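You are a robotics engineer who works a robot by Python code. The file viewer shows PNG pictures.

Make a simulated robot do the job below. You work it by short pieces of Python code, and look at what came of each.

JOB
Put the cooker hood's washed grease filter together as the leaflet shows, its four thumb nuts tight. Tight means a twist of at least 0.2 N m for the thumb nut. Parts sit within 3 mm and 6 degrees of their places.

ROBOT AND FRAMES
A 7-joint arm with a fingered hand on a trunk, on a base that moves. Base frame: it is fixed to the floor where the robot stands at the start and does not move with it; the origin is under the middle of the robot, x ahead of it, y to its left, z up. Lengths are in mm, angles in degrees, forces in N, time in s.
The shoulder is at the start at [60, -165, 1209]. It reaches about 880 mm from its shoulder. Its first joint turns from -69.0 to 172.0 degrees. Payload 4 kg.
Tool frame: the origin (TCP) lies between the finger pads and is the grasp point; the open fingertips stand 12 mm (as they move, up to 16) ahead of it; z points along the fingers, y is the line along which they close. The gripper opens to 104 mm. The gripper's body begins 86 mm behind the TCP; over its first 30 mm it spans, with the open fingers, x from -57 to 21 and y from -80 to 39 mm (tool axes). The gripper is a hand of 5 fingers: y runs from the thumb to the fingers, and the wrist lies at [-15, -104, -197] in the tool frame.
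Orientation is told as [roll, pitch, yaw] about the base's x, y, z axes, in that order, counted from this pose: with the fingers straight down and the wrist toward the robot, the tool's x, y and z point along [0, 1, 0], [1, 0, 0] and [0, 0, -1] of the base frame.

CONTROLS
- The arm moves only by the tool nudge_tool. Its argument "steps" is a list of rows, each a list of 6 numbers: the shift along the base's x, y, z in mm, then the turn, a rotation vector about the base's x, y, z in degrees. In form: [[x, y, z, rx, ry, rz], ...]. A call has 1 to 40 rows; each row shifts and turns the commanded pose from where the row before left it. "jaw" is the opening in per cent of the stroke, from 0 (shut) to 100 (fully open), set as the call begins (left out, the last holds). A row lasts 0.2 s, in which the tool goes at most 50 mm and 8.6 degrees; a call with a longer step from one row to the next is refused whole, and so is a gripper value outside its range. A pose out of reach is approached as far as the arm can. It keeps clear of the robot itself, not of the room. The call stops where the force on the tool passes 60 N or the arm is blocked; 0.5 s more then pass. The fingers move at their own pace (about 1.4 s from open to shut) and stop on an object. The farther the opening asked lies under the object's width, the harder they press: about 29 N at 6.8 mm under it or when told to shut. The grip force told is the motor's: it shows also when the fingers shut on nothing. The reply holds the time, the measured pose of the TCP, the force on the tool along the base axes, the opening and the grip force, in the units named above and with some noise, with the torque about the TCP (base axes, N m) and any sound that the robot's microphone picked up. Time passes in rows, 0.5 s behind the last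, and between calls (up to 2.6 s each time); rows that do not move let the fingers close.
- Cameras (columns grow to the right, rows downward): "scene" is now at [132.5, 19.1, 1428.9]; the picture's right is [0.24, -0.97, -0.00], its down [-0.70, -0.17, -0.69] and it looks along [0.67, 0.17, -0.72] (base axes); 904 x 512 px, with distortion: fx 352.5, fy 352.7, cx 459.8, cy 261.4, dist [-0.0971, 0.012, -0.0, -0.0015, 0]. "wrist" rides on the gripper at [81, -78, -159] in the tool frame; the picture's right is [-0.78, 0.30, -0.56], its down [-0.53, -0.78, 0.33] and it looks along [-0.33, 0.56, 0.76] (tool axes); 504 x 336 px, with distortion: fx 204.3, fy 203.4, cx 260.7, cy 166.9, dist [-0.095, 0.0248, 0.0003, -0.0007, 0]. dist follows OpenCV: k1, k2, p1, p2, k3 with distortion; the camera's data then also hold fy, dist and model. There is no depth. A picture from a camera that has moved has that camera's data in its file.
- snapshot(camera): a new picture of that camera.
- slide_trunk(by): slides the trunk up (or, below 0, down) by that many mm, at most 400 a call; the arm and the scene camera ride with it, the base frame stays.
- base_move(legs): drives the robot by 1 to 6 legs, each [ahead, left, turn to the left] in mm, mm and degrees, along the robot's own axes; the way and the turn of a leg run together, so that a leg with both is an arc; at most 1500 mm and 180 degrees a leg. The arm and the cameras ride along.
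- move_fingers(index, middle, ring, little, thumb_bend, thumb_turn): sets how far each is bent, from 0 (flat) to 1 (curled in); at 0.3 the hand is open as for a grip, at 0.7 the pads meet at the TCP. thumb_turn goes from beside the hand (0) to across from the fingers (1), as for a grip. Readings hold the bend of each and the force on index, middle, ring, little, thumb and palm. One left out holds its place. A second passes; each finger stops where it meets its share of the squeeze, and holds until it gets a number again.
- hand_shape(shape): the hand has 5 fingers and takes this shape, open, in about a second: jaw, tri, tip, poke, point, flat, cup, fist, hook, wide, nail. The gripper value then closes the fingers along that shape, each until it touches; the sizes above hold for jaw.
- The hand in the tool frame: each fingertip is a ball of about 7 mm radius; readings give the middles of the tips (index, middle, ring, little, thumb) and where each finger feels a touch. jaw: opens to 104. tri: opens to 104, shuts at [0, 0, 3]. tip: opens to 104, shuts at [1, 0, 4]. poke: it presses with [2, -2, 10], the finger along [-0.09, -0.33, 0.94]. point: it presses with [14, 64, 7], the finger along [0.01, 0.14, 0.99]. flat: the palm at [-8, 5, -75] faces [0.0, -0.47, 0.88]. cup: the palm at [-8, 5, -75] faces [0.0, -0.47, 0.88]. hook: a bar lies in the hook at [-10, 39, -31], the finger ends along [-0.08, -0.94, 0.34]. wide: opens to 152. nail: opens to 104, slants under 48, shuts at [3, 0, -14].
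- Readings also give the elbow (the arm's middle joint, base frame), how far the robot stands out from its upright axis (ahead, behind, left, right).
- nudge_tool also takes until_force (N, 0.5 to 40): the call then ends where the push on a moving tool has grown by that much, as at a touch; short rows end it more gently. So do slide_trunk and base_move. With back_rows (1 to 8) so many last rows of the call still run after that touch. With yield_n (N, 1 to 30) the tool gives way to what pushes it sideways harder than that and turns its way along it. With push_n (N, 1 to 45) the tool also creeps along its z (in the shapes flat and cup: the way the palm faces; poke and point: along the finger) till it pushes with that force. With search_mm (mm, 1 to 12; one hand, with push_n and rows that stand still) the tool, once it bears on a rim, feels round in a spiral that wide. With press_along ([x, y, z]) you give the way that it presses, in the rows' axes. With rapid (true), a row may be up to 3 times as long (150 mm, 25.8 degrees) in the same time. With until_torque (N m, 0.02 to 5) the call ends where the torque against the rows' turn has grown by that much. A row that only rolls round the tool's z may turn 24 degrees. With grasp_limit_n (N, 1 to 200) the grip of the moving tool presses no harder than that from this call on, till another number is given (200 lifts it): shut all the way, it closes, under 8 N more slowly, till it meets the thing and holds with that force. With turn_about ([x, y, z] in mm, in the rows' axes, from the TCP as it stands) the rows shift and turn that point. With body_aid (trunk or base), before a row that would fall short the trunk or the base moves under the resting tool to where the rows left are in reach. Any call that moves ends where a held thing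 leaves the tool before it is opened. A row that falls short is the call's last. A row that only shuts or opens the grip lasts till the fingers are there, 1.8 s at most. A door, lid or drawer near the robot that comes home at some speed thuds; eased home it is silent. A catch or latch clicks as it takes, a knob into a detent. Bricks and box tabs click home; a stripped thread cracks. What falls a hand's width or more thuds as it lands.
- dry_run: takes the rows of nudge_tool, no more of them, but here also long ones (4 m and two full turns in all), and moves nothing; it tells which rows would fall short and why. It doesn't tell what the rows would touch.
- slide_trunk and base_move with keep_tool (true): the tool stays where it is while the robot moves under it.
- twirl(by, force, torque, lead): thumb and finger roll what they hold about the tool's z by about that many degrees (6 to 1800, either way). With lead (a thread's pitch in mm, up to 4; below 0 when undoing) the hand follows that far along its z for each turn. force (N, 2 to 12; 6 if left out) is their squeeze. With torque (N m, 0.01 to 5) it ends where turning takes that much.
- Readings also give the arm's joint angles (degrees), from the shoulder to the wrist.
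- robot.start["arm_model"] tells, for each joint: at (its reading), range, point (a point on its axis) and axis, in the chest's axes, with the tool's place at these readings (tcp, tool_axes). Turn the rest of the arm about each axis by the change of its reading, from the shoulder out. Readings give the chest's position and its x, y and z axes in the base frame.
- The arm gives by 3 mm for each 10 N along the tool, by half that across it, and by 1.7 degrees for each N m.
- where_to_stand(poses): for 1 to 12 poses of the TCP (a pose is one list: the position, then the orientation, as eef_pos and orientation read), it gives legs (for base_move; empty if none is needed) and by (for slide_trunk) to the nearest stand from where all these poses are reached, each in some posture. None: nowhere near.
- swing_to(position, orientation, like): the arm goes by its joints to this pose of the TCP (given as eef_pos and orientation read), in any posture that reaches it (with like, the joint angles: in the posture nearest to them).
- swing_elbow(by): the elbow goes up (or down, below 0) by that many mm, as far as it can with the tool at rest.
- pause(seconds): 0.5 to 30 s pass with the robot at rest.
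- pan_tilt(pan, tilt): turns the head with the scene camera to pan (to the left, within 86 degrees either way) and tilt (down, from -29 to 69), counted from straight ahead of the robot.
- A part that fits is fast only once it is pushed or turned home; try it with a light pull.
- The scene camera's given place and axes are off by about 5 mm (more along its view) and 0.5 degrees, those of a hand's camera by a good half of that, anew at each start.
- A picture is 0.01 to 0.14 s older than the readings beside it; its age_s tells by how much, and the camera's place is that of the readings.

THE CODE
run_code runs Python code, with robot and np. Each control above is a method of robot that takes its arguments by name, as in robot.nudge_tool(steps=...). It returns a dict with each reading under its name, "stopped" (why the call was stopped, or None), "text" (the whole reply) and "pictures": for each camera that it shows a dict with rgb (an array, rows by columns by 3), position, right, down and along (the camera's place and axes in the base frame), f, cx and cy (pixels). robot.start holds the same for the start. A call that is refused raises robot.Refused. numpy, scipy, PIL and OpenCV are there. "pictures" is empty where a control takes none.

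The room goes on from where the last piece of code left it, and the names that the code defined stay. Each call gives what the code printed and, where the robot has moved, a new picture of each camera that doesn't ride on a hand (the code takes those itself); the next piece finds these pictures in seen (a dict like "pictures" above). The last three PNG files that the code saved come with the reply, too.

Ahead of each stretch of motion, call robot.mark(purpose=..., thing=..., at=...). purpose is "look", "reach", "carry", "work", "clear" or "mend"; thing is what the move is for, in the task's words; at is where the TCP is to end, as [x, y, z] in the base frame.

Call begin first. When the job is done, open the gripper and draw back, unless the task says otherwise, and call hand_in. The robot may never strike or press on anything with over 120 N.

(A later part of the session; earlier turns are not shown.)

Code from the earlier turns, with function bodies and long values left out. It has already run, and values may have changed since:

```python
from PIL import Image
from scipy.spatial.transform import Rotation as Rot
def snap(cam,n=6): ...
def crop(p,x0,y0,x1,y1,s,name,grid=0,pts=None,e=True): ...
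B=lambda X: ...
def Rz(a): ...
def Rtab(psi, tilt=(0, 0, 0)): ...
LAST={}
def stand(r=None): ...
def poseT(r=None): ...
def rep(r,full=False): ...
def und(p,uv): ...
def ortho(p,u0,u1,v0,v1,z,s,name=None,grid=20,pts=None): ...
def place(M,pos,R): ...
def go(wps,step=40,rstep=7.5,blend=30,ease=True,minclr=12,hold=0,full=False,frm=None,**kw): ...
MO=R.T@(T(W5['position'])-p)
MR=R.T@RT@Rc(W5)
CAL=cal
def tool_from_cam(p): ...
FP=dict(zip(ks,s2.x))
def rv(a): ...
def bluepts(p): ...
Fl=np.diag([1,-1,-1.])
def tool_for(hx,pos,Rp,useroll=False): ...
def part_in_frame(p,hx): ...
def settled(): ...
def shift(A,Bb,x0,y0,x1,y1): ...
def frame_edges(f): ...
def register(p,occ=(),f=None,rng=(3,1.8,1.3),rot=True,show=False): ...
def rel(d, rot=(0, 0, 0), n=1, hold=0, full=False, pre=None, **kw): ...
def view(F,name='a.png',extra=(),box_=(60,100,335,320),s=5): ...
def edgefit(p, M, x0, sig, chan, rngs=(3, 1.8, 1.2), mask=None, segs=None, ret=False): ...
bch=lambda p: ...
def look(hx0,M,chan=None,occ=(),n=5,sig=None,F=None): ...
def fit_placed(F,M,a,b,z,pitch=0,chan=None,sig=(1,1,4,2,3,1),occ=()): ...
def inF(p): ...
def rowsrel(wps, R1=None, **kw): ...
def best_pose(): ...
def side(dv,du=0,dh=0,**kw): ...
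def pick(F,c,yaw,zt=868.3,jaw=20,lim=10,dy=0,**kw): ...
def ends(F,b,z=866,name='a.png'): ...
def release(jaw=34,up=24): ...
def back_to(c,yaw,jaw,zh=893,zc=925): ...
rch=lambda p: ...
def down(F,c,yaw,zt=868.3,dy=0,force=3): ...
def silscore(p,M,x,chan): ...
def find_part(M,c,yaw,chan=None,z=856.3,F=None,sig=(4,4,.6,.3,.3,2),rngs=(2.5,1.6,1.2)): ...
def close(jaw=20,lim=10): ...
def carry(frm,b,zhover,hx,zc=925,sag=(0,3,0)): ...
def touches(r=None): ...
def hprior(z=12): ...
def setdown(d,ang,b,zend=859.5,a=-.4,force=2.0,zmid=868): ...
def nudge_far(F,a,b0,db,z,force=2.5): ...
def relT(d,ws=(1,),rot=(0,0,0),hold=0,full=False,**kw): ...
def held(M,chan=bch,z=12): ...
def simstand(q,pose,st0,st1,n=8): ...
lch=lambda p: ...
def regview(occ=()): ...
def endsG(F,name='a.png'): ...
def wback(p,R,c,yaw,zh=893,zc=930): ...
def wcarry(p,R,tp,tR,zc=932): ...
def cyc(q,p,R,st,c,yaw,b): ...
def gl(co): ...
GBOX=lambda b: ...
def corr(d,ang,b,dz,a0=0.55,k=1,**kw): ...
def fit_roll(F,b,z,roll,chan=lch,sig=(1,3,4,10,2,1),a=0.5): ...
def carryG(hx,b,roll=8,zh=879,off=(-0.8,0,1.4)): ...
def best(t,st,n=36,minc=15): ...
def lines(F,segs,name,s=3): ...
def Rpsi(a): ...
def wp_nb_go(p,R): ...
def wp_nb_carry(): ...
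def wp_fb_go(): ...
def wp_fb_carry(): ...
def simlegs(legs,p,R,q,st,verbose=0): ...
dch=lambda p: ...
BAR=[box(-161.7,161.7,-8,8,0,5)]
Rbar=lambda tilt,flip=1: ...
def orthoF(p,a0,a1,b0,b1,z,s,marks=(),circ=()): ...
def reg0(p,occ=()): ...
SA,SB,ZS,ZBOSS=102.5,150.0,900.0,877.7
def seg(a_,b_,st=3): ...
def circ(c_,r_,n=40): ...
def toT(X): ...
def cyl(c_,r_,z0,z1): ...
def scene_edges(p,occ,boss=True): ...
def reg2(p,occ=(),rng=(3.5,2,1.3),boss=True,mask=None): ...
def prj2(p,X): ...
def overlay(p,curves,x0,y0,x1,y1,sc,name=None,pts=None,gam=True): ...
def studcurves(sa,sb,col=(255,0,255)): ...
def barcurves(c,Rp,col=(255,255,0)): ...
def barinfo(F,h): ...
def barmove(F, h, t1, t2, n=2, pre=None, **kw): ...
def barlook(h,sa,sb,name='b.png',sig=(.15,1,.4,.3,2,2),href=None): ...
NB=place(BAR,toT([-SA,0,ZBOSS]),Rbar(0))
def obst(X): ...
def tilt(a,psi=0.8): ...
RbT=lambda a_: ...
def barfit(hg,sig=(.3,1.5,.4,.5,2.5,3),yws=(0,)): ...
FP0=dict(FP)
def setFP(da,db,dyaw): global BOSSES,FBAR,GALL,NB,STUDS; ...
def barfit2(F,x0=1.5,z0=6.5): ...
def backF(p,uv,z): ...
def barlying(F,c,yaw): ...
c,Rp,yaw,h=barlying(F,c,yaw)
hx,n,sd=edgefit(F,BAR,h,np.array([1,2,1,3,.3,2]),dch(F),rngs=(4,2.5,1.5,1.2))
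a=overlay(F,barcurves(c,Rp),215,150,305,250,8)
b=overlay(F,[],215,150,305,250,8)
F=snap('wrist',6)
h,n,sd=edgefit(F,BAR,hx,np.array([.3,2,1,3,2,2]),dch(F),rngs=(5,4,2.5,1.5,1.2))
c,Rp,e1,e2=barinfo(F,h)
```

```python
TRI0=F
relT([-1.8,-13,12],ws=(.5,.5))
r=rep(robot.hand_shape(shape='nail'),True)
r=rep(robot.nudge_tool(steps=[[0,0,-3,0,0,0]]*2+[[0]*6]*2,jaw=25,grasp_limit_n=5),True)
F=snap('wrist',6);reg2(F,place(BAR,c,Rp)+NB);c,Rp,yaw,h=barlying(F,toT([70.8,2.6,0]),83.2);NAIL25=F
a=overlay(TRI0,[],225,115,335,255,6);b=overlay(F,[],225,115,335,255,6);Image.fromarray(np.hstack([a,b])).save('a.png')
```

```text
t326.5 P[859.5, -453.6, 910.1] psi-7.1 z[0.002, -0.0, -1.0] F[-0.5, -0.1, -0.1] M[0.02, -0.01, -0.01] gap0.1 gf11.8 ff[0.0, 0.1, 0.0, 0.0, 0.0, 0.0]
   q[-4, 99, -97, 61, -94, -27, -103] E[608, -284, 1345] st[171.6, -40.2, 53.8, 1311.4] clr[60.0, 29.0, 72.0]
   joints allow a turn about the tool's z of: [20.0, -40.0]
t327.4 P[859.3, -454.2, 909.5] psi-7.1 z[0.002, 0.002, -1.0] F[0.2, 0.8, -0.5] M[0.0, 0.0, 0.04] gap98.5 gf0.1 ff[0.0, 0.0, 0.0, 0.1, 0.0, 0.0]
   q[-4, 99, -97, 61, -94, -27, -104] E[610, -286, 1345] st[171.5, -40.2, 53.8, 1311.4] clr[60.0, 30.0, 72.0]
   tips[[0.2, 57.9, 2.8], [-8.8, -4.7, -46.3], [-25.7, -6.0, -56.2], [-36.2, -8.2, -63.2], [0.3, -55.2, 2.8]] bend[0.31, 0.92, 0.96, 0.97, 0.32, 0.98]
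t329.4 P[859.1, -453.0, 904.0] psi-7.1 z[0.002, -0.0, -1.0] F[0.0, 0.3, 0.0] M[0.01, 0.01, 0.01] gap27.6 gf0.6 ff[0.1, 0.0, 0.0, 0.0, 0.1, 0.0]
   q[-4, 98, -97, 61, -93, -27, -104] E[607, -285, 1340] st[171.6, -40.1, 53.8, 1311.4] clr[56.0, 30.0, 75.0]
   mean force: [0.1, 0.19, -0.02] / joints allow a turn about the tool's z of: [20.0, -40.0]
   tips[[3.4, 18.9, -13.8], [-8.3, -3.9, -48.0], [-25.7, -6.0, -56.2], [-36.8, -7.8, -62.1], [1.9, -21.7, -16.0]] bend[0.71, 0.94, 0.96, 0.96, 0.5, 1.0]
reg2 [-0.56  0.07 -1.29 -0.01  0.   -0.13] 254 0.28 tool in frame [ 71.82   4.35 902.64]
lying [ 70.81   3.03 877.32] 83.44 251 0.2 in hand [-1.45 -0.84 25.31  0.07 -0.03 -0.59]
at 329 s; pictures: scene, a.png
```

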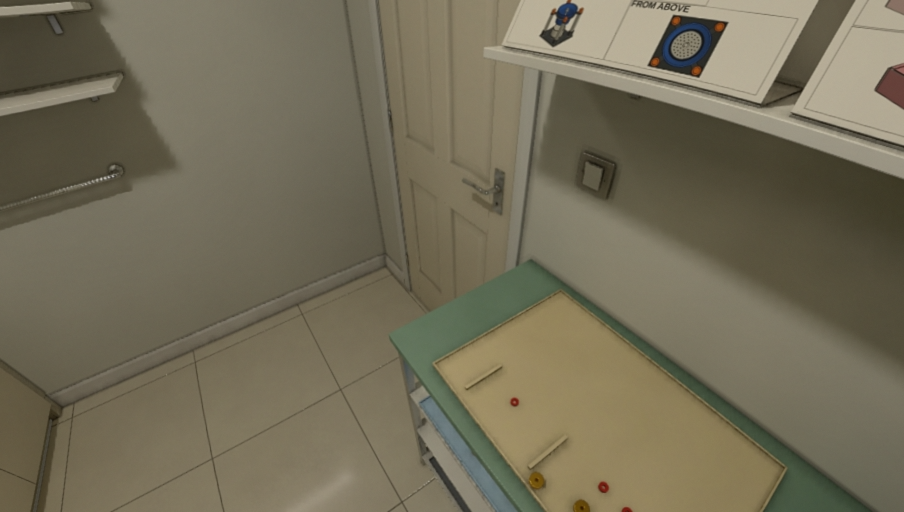

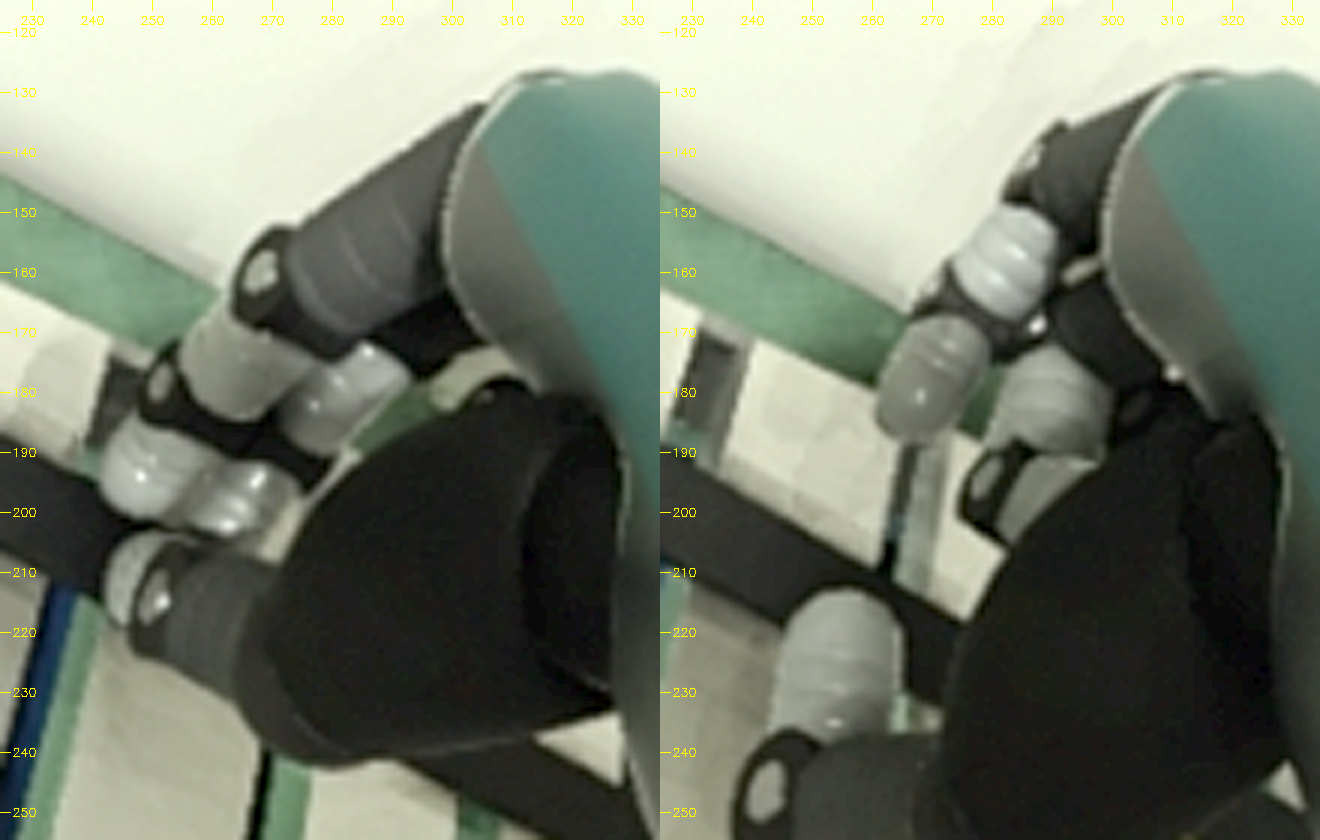

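```python
CAMT=(MO+MR@CAL['wrist'][:3],MR@rv(CAL['wrist'][3:]))
def ray_tool(p,uv):
    n=und(p,np.atleast_2d(np.array(uv,float)))/[p['f'],p['fy']];return CAMT[0],np.c_[n,np.ones(len(n))]@CAMT[1].T
def on_x(p,uv,x):
    o,d=ray_tool(p,uv);return (o+d*((x-o[0])/d[:,0])[:,None]).round(1)
for x in (12,15,18):
    print(x,'tri tip,DIP,PIP',on_x(F,[(250,193)],8.8),on_x(F,[(251.5,178),(268,160)],x).tolist(),'nail',on_x(F,[(269,179)],3.4),on_x(F,[(270,164),(286.5,142)],x-3).tolist())
```

```text
12 tri tip,DIP,PIP [[8.8 7.1 1. ]] [[12.0, 23.3, 3.3], [12.0, 36.5, -18.2]] nail [[  3.4  20.7 -15.9]] [[9.0, 33.4, -18.9], [9.0, 52.1, -36.1]]
15 tri tip,DIP,PIP [[8.8 7.1 1. ]] [[15.0, 18.7, -4.0], [15.0, 31.3, -24.5]] nail [[  3.4  20.7 -15.9]] [[12.0, 28.5, -24.9], [12.0, 46.4, -41.4]]
18 tri tip,DIP,PIP [[8.8 7.1 1. ]] [[18.0, 14.2, -11.3], [18.0, 26.1, -30.8]] nail [[  3.4  20.7 -15.9]] [[15.0, 23.7, -30.9], [15.0, 40.8, -46.7]]
at 329 s; pictures: none, as the robot has not moved
```

```python
robot.mark(purpose='mend',thing='frame, to be drawn 5 mm further from the wall',at=B(toT([-92,-25,884])).tolist())
r=rep(robot.hand_shape(shape='poke'),True)
p,R=best_pose();Rt=tilt(33,.7);tip=np.array(LAST['fingertips'][0]);print(tip,Rt@tip)
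tg=toT([-76,-23.1,893])-Rt@tip
w=[(toT([20,-10,912]),tilt(12,-3)),(tg+[14,0,8],Rt),(tg,Rt)]
go(w,step=30,blend=10,frm=(p,R),full=True)
F=snap('wrist',6);reg2(F,place(BAR,c,Rp)+NB,boss=False);t,R=F['tool'];tip=np.array(LAST['fingertips'][0]);print('tip in frame',inF(t+R@tip).round(1))
overlay(F,studcurves(-1,1)+studcurves(-1,-1)+[(circ(t+R@tip,7)[0],(255,255,0))],40,40,380,336,4,'a.png',pts=F['regpts'])
```

```text
t331.0 P[859.7, -452.6, 904.6] psi-7.1 z[0.002, -0.0, -1.0] F[-0.9, -0.9, -0.2] M[0.02, 0.02, 0.01] gap0.0 gf0.0 ff[0.1, 0.1, 0.0, 0.0, 0.1, 0.0]
   q[-4, 98, -97, 61, -93, -27, -104] E[608, -286, 1339] st[171.6, -40.2, 53.8, 1311.5] clr[58.0, 29.0, 74.0]
   tips[[2.2, 3.8, 4.1], [-10.1, -4.3, -44.4], [-25.2, -6.7, -51.3], [-38.2, -9.6, -55.6], [9.0, 0.7, -38.3]] bend[0.7, 0.91, 0.92, 0.93, 1.0, 0.95]
[2.2 3.8 4.1] [ 0.93114899  2.24626042 -5.49338472]
t333.5 P[709.3, -484.3, 897.1] psi0.6 z[-0.543, 0.001, -0.84] F[0.2, -0.1, -0.3] M[-0.01, -0.01, -0.01] gap0.0 gf0.0 ff[0.1, 0.0, 0.1, 0.0, 0.0, 0.0]
   q[-21, 97, -96, 58, -136, -45, -70] E[614, -283, 1332] st[171.3, -40.2, 53.8, 1311.4] clr[46.0, 128.0, 78.0]
   joints allow a turn about the tool's z of: [40.0, -30.0]
   tips[[2.2, -0.4, 2.6], [-8.1, -4.3, -47.4], [-25.4, -6.8, -55.2], [-37.1, -9.4, -60.7], [6.0, -3.1, -41.4]] bend[0.71, 0.93, 0.95, 0.96, 1.0, 1.0]
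reg2 [ 0.78 -1.32 -0.87  0.01  0.01  0.  ] 339 0.28 tool in frame [-77.85 -25.89 895.1 ]
tip in frame [-79.6 -23.7 893.2]
at 333 s; pictures: scene, a.png
```

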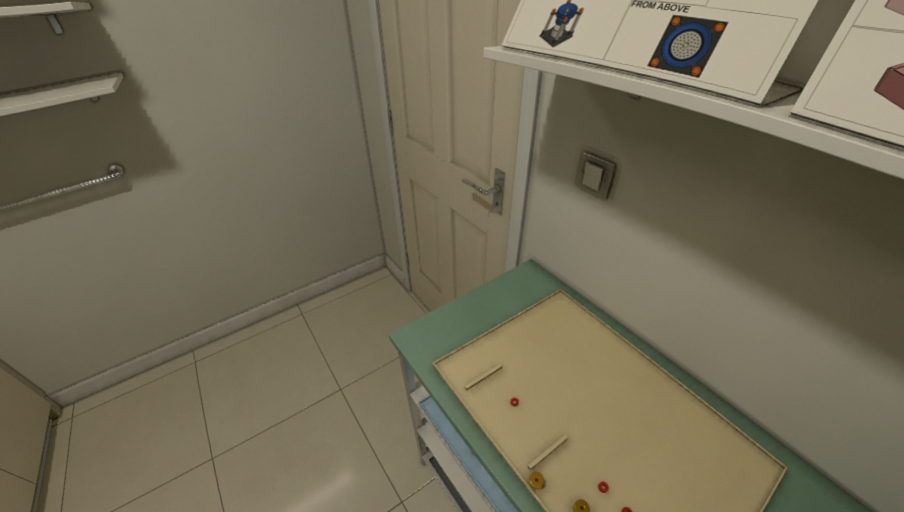

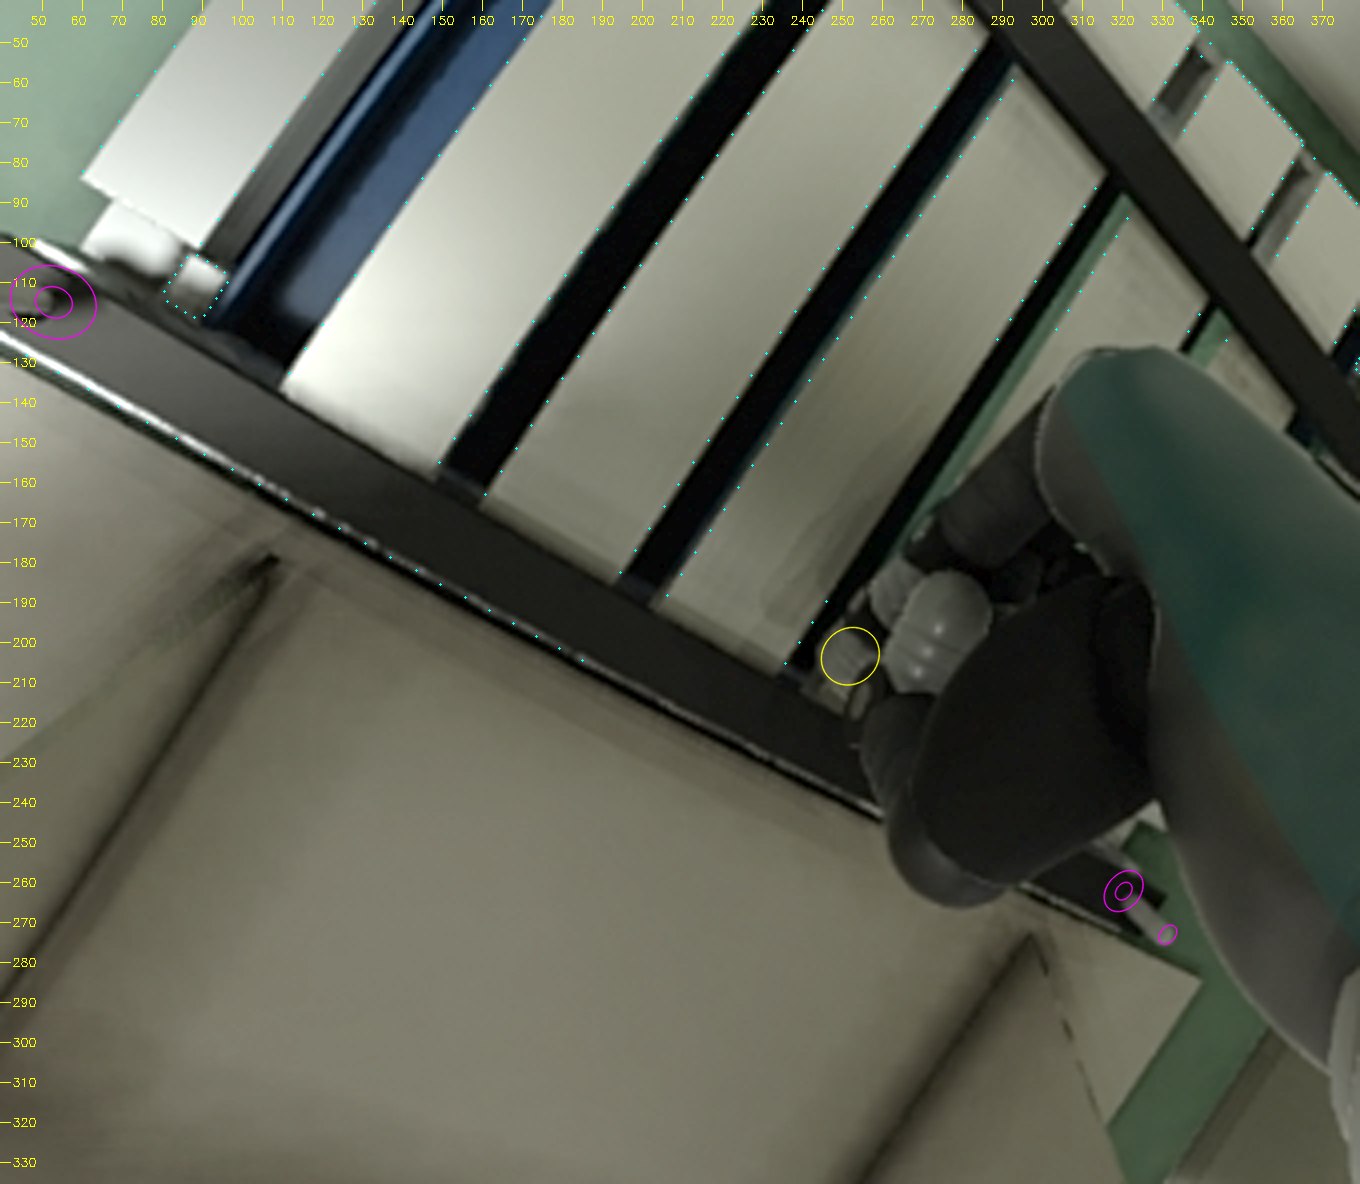

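```python
import inspect
S=snap('scene',4);F=snap('wrist',4)
Image.fromarray(S['rgb']).resize((1808,1024),Image.BICUBIC).save('s.png')
Image.fromarray(F['rgb']).resize((1512,1008),Image.BICUBIC).save('w.png')
```

```text
at 333 s; pictures: s.png, w.png
```

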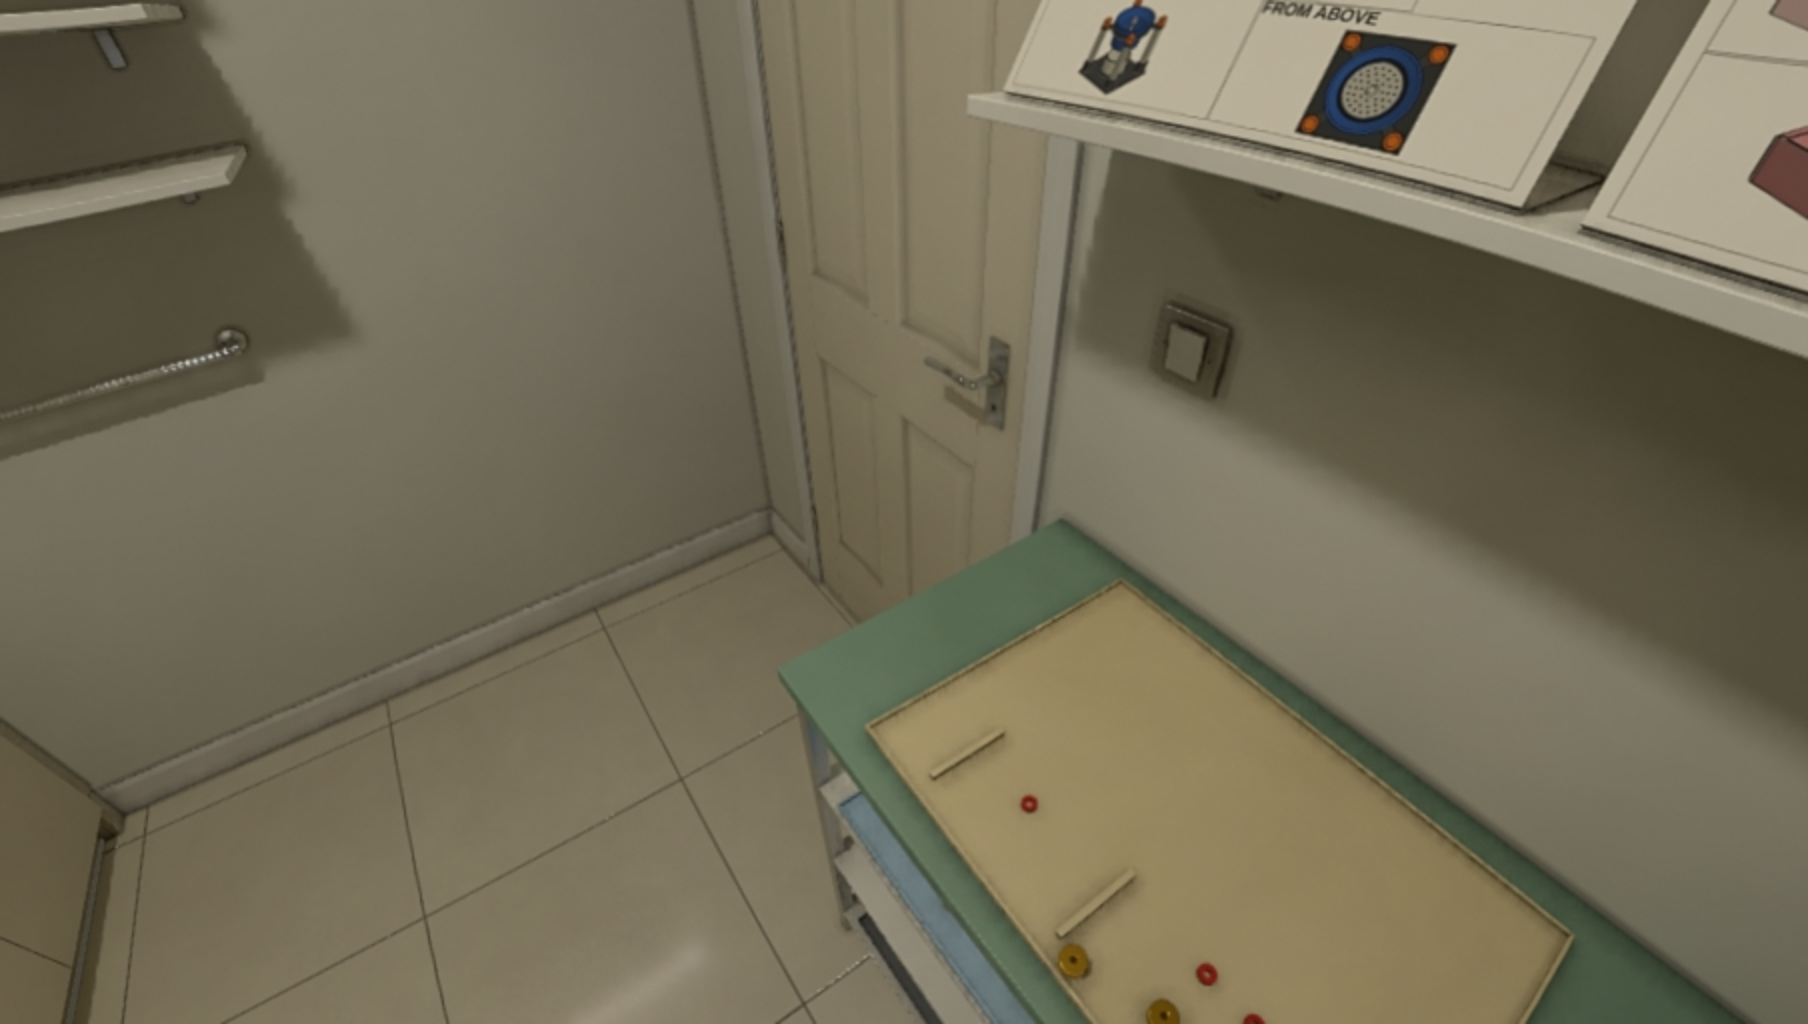

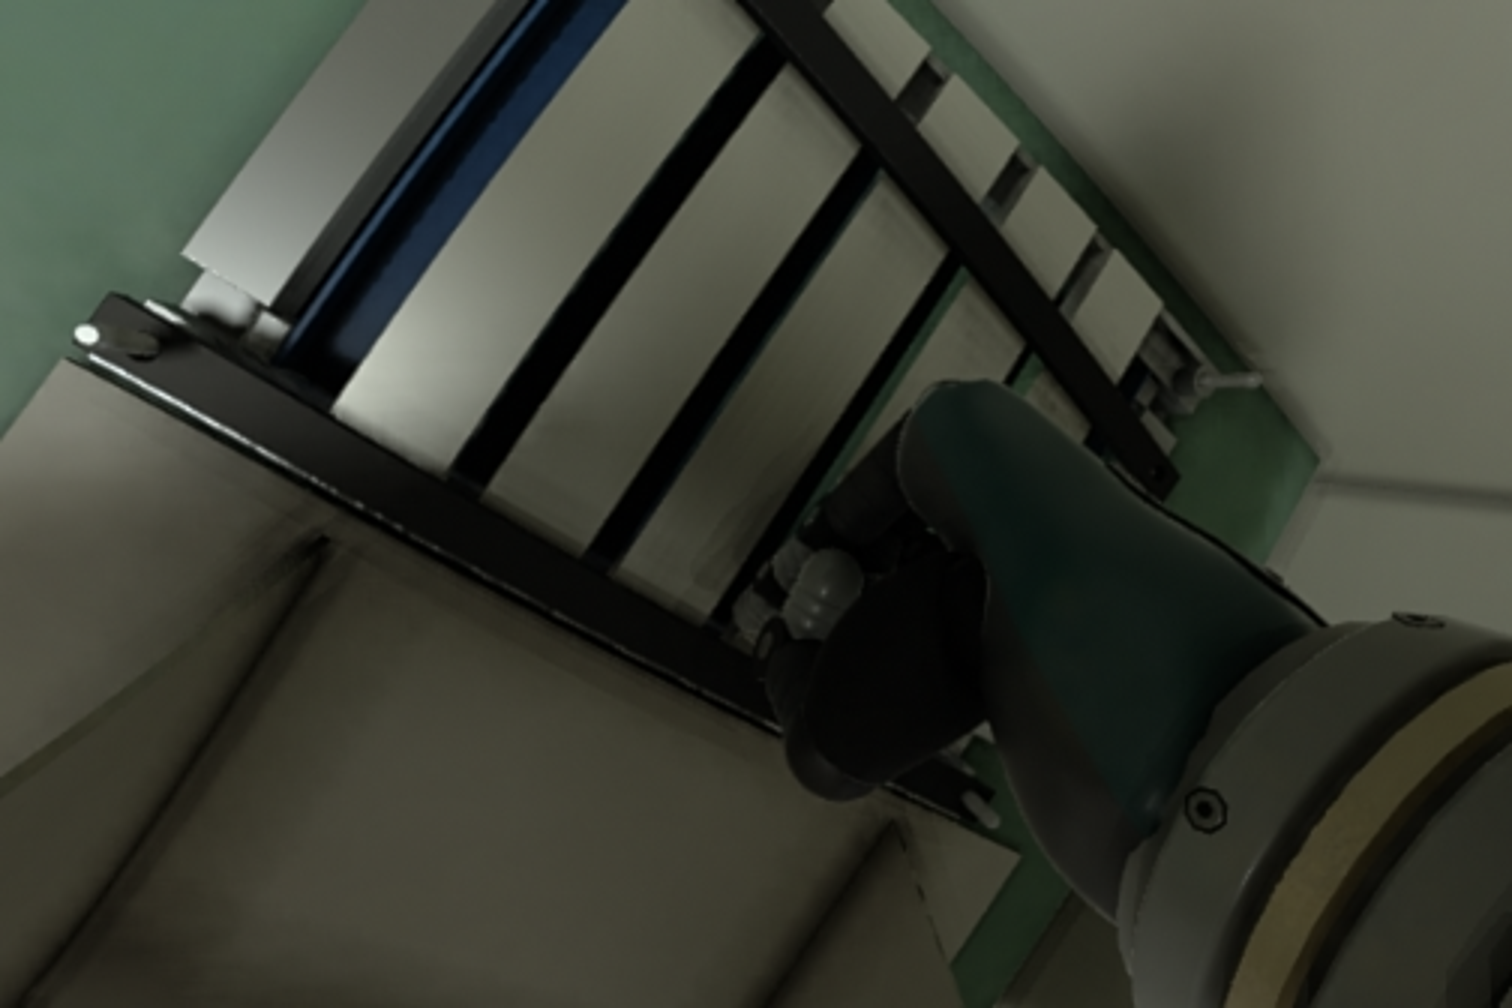

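```python
p,R=poseT()
robot.mark(purpose='mend',thing='frame',at=B(p+Rz(FP['yaw'])@[-17,0,-9]).tolist())
Rf=Rz(FP['yaw'])
rows=[np.r_[B(Rf@np.array(d)),0,0,0].tolist() for d in ([-1,0,-5],[-2,0,-4],[-4,0,0],[-4,0,0],[-3,0,0])]
r=rep(robot.nudge_tool(steps=rows+[[0]*6]*2,until_force=15),True);print(touches())
F=snap('wrist',6);F['off']=np.zeros(3)
reg2(F,NB+place(BAR,np.r_[c[:2],877.3],Rp))
```

```text
t335.4 P[697.6, -484.9, 889.8] psi0.6 z[-0.543, 0.001, -0.84] F[2.7, 0.6, 1.4] M[0.01, -0.0, -0.02] gap0.0 gf0.0 ff[2.9, 0.0, 0.0, 0.1, 0.1, 0.0]
   q[-21, 97, -97, 60, -134, -44, -73] E[612, -284, 1329] st[171.9, -40.1, 53.8, 1311.4] clr[33.0, 141.0, 78.0]
   mean force: [1.4, 0.2, -0.59] / touch: [[1.4, -2.4, 7.3], -, -, -, -] / joints allow a turn about the tool's z of: [40.0, -30.0]
   tips[[2.3, 1.9, 3.9], [-8.1, -4.3, -47.4], [-25.4, -6.8, -55.2], [-37.1, -9.4, -60.7], [6.0, -3.1, -41.4]] bend[0.7, 0.93, 0.95, 0.96, 1.0, 1.0]
[[1.4, -2.4, 7.3], None, None, None, None]
reg2 [ 0.28  0.55 -0.93  0.03  0.03  0.07] 368 0.3 tool in frame [-89.9  -25.39 887.37]
at 335 s; pictures: scene
```

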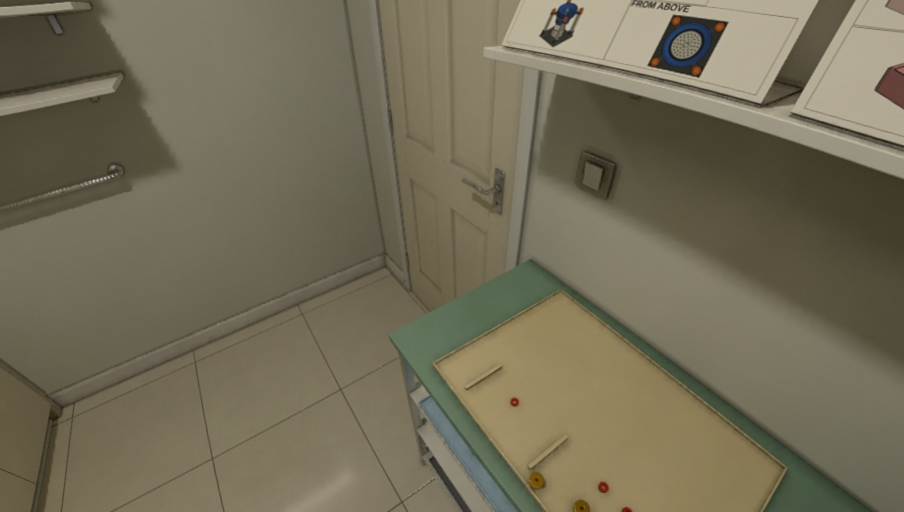

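```python
t_,R_=F['tool'];print(inF(t_+R_@[1.4,-2.4,7.3]),inF(t_+R_@[2.3,1.9,3.9]))
print(LAST['text'])
Image.fromarray(crop(F,200,150,320,260,10,None)).save('w.png')
```

```text
[-95.88611347 -23.92700016 882.57050594] [-90.42113861 -23.06742716 883.07566342]
t: 335.4
eef_pos: [744.5, -409.3, 889.8]
orientation: [0.4, 32.9, 6.6]
contact_force: [2.6, 0.9, 1.4]
mean force: [1.4, 0.2, -0.59]
ft_torque: [0.01, 0.0, -0.02]
finger_gap: 0.0
finger_force: 0.0
shape: poke
bend: [0.7, 0.93, 0.95, 0.96, 1.0, 1.0]
finger forces: [2.9, 0.0, 0.0, 0.1, 0.1, 0.0]
fingertips: [[2.3, 1.9, 3.9], [-8.1, -4.3, -47.4], [-25.4, -6.8, -55.2], [-37.1, -9.4, -60.7], [6.0, -3.1, -41.4]]
touch: [[1.4, -2.4, 7.3], -, -, -, -]
joint angles: [-20.7, 96.8, -96.8, 60.0, -133.6, -43.7, -72.9]
elbow: [638.8, -218.2, 1329.4]
joints allow a turn about the tool's z of: [40.0, -30.0]
trunk travel left (down, up): [-806.0, 104.0]
robot x, y, heading: [169.3, -18.1, 59.9]
stands out: [240.0, 240.0, 240.0, 783.0]
chest position: [175.1, -21.9, 1311.4]
chest axes: [[0.5035, 0.864, -0.0001], [-0.864, 0.5035, 0.0053], [0.0046, -0.0026, 1.0]]
head pan, tilt: [0.3, 39.5]
at 335 s; pictures: w.png
```

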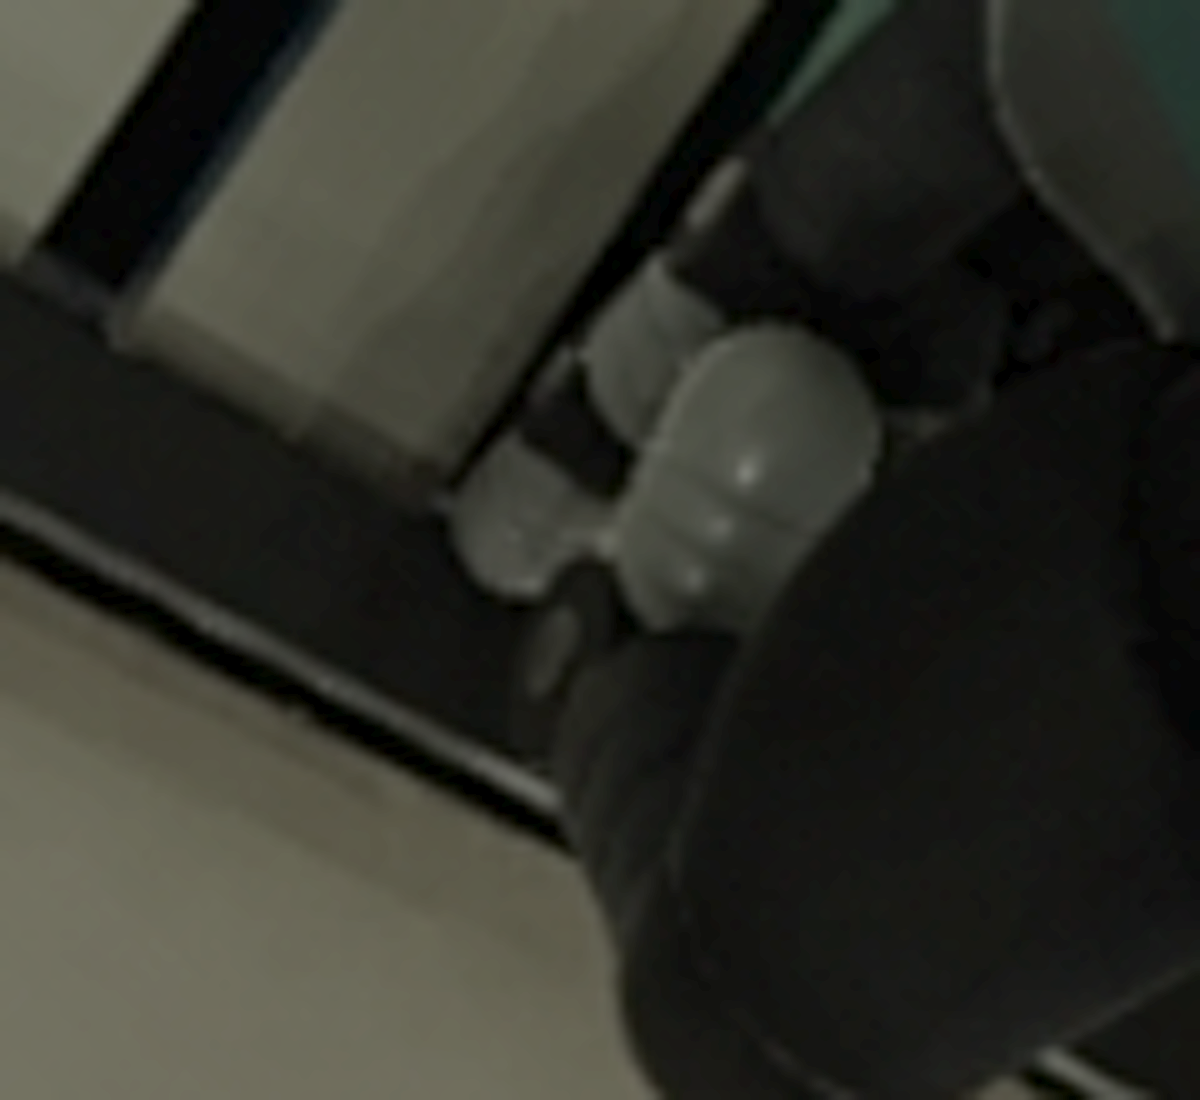

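```python
r=rel([-9,0,0],n=3,hold=2,full=True,until_force=13);print(touches())
F=snap('wrist',6);F['off']=np.zeros(3)
reg2(F,NB+place(BAR,np.r_[c[:2],877.3],Rp))
t_,R_=F['tool'];print(inF(t_+R_@LAST['fingertips'][0]))
```

```text
t336.9 P[694.0, -483.8, 890.7] psi0.5 z[-0.537, 0.001, -0.843] F[12.2, 0.4, -0.1] M[0.01, -0.07, -0.08] gap0.0 gf0.1 ff[12.4, 0.1, 0.0, 0.0, 0.0, 0.0]
   q[-21, 98, -98, 62, -131, -43, -76] E[613, -282, 1335] st[173.9, -39.3, 53.8, 1310.9] clr[32.0, 143.0, 73.0]
   mean force: [11.51, 1.42, 1.72] / touch: [[3.0, 1.9, 6.8], -, -, -, -] / joints allow a turn about the tool's z of: [50.0, -40.0]
   tips[[1.9, 3.9, 4.1], [-8.1, -4.3, -47.4], [-25.4, -6.8, -55.2], [-37.1, -9.4, -60.7], [6.0, -3.1, -41.4]] bend[0.68, 0.93, 0.95, 0.96, 1.0, 1.0]
[[3.0, 1.9, 6.8], None, None, None, None]
reg2 [ 0.73 -0.57 -0.83  0.02  0.01  0.05] 362 0.3 tool in frame [-93.01 -24.99 889.08]
[-91.91039537 -23.07370314 883.53150868]
at 337 s; pictures: scene
```

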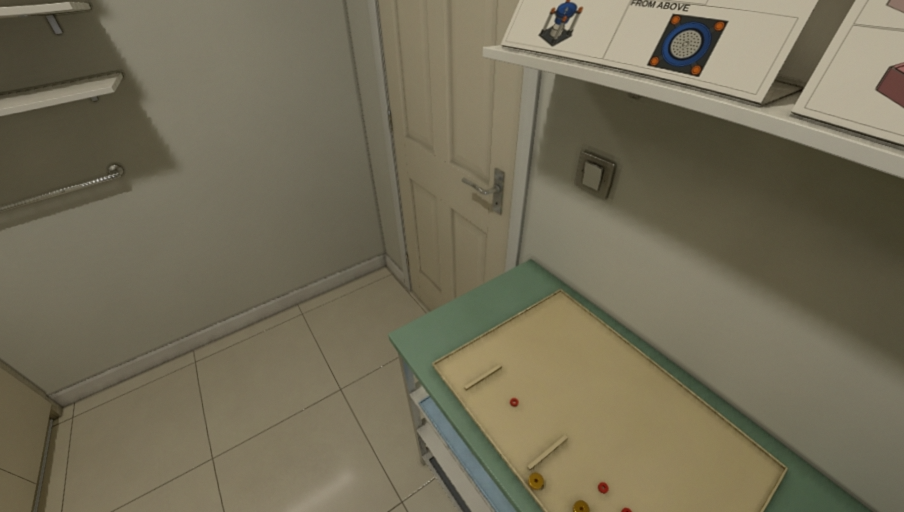

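```python
r=rel([-4.5,0,0],n=3,hold=2,full=True,until_force=8);print(touches())
F=snap('wrist',6);F['off']=np.zeros(3)
reg2(F,NB+place(BAR,np.r_[c[:2],877.3],Rp),rng=(5,3,2,1.2))
t_,R_=F['tool'];print(inF(t_+R_@LAST['fingertips'][0]))
Image.fromarray(F['rgb']).resize((1512,1008),Image.BICUBIC).save('w.png')
```

```text
t338.4 P[688.0, -486.6, 890.6] psi0.4 z[-0.537, -0.0, -0.843] F[11.7, 0.2, 2.9] M[0.05, -0.12, -0.04] gap0.0 gf0.0 ff[12.7, 0.1, 0.0, 0.0, 0.0, 0.0]
   q[-21, 98, -98, 63, -130, -43, -77] E[613, -279, 1336] st[174.0, -40.1, 53.7, 1310.7] clr[28.0, 148.0, 73.0]
   mean force: [10.74, 0.29, 1.78] / touch: [[6.6, -0.3, 9.5], -, -, -, -] / joints allow a turn about the tool's z of: [50.0, -40.0]
   tips[[4.4, -2.1, 3.6], [-8.1, -4.3, -47.4], [-25.4, -6.8, -55.2], [-37.1, -9.4, -60.7], [6.0, -3.1, -41.4]] bend[0.72, 0.93, 0.95, 0.96, 1.0, 1.0]
[[6.6, -0.3, 9.5], None, None, None, None]
reg2 [ 5.57 -0.75  0.09 -0.05 -0.04  0.88] 356 0.28 tool in frame [-92.48 -28.86 889.37]
[-96.20567504 -24.4839362  887.46733353]
at 338 s; pictures: scene, w.png
```

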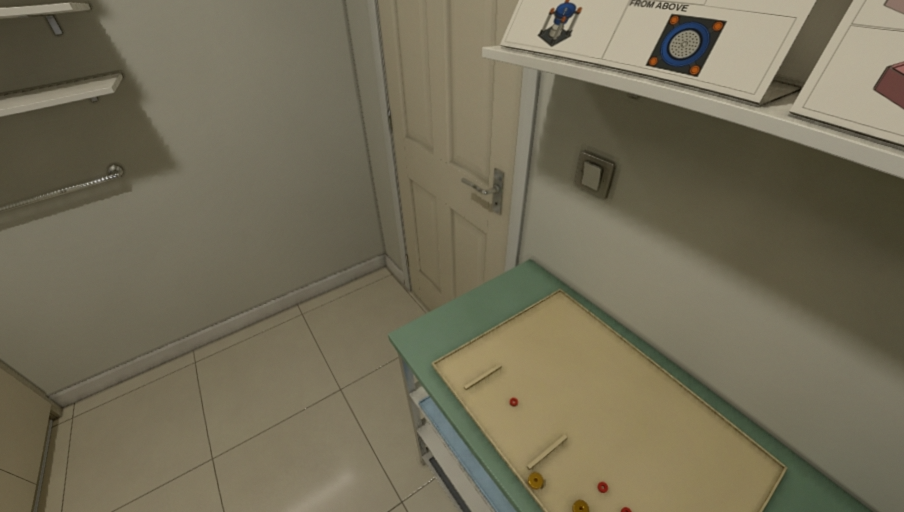

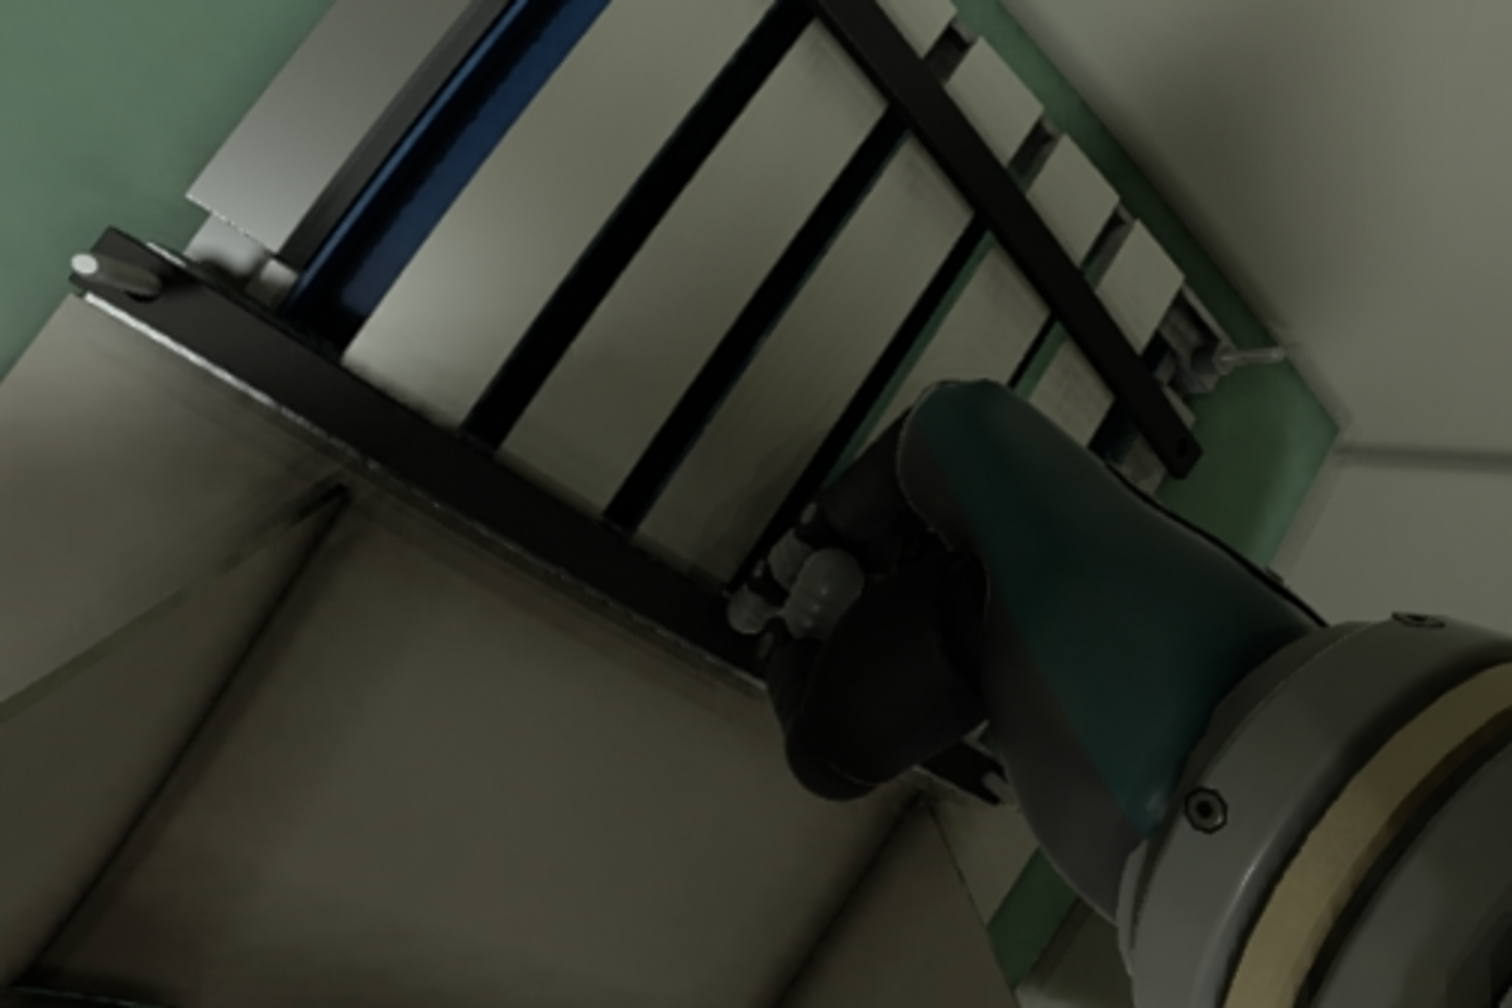

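```python
cF=inF(np.r_[c[:2],877.3]);yawF=yaw-FP['yaw'];print(cF,yawF)
def refitFP(F,da,db,dy,occf,nom=np.array([0,-.8,-1.0]),nyaw=0.,it=3):
    for k in range(it):
        setFP(da,db,dy);F['off']=np.zeros(3);F.pop('cam',None);F.pop('tool',None)
        t0,R0_=tool_from_cam(F);reg2(F,occf(),rng=(4,2.5,1.5,1.2));t1,R1=F['tool']
        dR=R1@R0_.T;dyaw=np.degrees(Rot.from_matrix(dR).as_rotvec())[2]
        # frame true = inverse of the correction (keeping nominal offset)
        cc=np.array([FP['uc'],FP['vc'],877.]);cn=(t0+nom)+Rz(-dyaw+nyaw)@(cc-t1)
        d=Rz(-FP0['yaw'])[:2,:2]@(cn[:2]-[FP0['uc'],FP0['vc']]);da,db=d;dy=dy-dyaw+nyaw;print('   ->',np.round([da,db,dy],2))
    setFP(da,db,dy);return da,db,dy
FPD=refitFP(F,-18,.5,-.9,lambda:NB+place(BAR,toT(cF),Rz(FP['yaw']+yawF)@Fl@Fl))
print(FP)
F['off']=np.zeros(3);F.pop('cam',None);F.pop('tool',None);reg2(F,NB)
c,Rp,yaw,h=barlying(F,toT(cF),FP['yaw']+yawF)
for sa in(1,-1):
    for sb in (1,-1): 
        x=toT([sa*SA,sb*SB,900]);print(sa,sb,x.round(1),[float(d[0].round(1)) for d in obst(x[None])])
ortho(F,640,720,-660,-260,853,3,'o.png') if False else None
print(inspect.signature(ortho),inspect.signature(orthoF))
```

```text
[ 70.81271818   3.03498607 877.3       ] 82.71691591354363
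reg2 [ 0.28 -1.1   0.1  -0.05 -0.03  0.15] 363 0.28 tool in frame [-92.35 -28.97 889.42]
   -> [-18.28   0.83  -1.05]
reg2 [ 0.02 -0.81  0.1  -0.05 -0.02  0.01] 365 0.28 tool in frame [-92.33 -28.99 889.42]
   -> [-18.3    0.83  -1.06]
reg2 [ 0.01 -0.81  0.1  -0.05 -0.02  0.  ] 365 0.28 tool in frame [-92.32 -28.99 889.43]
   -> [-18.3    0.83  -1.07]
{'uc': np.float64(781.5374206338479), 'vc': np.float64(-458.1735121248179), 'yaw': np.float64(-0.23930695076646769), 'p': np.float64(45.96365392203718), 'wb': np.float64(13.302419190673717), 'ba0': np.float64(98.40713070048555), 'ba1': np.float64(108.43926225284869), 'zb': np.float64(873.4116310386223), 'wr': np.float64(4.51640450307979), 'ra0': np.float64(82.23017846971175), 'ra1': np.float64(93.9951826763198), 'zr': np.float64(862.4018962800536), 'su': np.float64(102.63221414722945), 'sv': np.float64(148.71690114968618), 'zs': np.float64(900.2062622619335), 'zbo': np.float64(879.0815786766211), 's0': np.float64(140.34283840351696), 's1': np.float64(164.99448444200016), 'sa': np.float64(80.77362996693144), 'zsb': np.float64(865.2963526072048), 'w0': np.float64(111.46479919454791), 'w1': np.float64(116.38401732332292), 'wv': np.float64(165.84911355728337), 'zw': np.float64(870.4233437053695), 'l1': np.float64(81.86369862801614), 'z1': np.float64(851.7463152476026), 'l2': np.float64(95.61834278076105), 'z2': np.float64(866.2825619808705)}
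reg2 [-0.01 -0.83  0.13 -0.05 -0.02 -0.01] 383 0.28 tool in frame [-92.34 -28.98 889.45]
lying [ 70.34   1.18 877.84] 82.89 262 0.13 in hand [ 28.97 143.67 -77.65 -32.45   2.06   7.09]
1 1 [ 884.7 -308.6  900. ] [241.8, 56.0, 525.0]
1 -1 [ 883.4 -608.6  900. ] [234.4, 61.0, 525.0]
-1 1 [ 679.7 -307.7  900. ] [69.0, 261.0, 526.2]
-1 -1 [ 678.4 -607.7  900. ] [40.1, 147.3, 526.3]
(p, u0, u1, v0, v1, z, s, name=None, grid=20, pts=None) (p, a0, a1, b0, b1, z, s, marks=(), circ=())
at 338 s; pictures: none, as the robot has not moved
```

```python
p,R=poseT();print(c,yaw)
NM=np.array([2.65,-1.4,-14.9])
Rg=Rtab(yaw-90);pg=np.r_[c[:2],877.3+8+14]-Rg@NM
print(pg)
w1=(p+[16,2,8],R);w2=(p+[50,10,32],tilt(22,-1));w3=(pg+[-5,0,28],Rg)
q_=simlegs([[w1,w2,w3],[(pg,Rg)],[(pg+[0,0,-14],Rg)],[(pg+[10,0,25],Rg),(pg+[32,-1,22],Rtab(-.2))],[(pg+[32,-1,-12],Rtab(-.2))]],p,R,np.array(LAST['joint angles']),stand(),1)
```

```text
[ 851.88314672 -457.28468914  877.8385965 ] 82.88734244310874
[ 852.94424833 -460.08764533  884.4       ]
       [700.0, -485.0, 897.0] 0 [-21, 98, -96, 61, -133, -44, -73] [38.0, 137.0, 73.0, 31.0] True
       [722.0, -480.0, 911.0] 0 [-19, 101, -98, 64, -126, -41, -79] [45.0, 123.0, 61.0, 38.0] True
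       [745.0, -476.0, 921.0] -1 [-16, 103, -99, 67, -118, -39, -85] [46.0, 109.0, 55.0, 44.0] True
       [776.0, -471.0, 919.0] -3 [-12, 102, -99, 67, -111, -35, -90] [50.0, 88.0, 57.0, 45.0] True
       [807.0, -466.0, 916.0] -5 [-9, 102, -99, 66, -104, -32, -96] [51.0, 68.0, 61.0, 45.0] True
       [837.0, -462.0, 913.0] -7 [-5, 100, -100, 64, -94, -29, -103] [52.0, 48.0, 67.0, 47.0] True
       [848.0, -460.0, 912.0] -7 [-4, 100, -99, 63, -91, -29, -106] [53.0, 42.0, 69.0, 47.0] True
    [-4, 100, -99, 63, -91, -29, -106] [38.0, 42.0, 55.0, 31.0] True maxdq 9 end marg 47
       [853.0, -460.0, 884.0] -7 [-4, 95, -99, 58, -91, -28, -105] [42.0, 37.0, 88.0, 48.0] True
    [-4, 95, -99, 58, -91, -28, -105] [42.0, 37.0, 88.0, 48.0] True maxdq 5 end marg 48
       [853.0, -460.0, 870.0] -7 [-4, 92, -99, 56, -91, -28, -105] [36.0, 37.0, 98.0, 48.0] True
    [-4, 92, -99, 56, -91, -28, -105] [36.0, 37.0, 98.0, 48.0] True maxdq 2 end marg 48
       [856.0, -460.0, 882.0] -7 [-4, 94, -99, 57, -92, -28, -104] [43.0, 34.0, 91.0, 48.0] True
       [864.0, -460.0, 905.0] -7 [-4, 97, -98, 58, -96, -27, -101] [58.0, 26.0, 79.0, 49.0] True
       [879.0, -461.0, 907.0] -2 [-5, 94, -98, 51, -104, -32, -95] [66.0, 11.0, 89.0, 49.0] True
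       [885.0, -461.0, 906.0] 0 [-5, 93, -98, 48, -107, -33, -93] [66.0, 5.0, 96.0, 46.0] True
    [-5, 93, -98, 48, -107, -33, -93] [43.0, 5.0, 79.0, 46.0] True maxdq 8 end marg 46
       [885.0, -461.0, 872.0] 0 [-5, 87, -98, 41, -107, -33, -92] [44.0, 5.0, 127.0, 39.0] True
    [-5, 87, -98, 41, -107, -33, -92] [44.0, 5.0, 127.0, 39.0] True maxdq 7 end marg 39
at 338 s; pictures: none, as the robot has not moved
```

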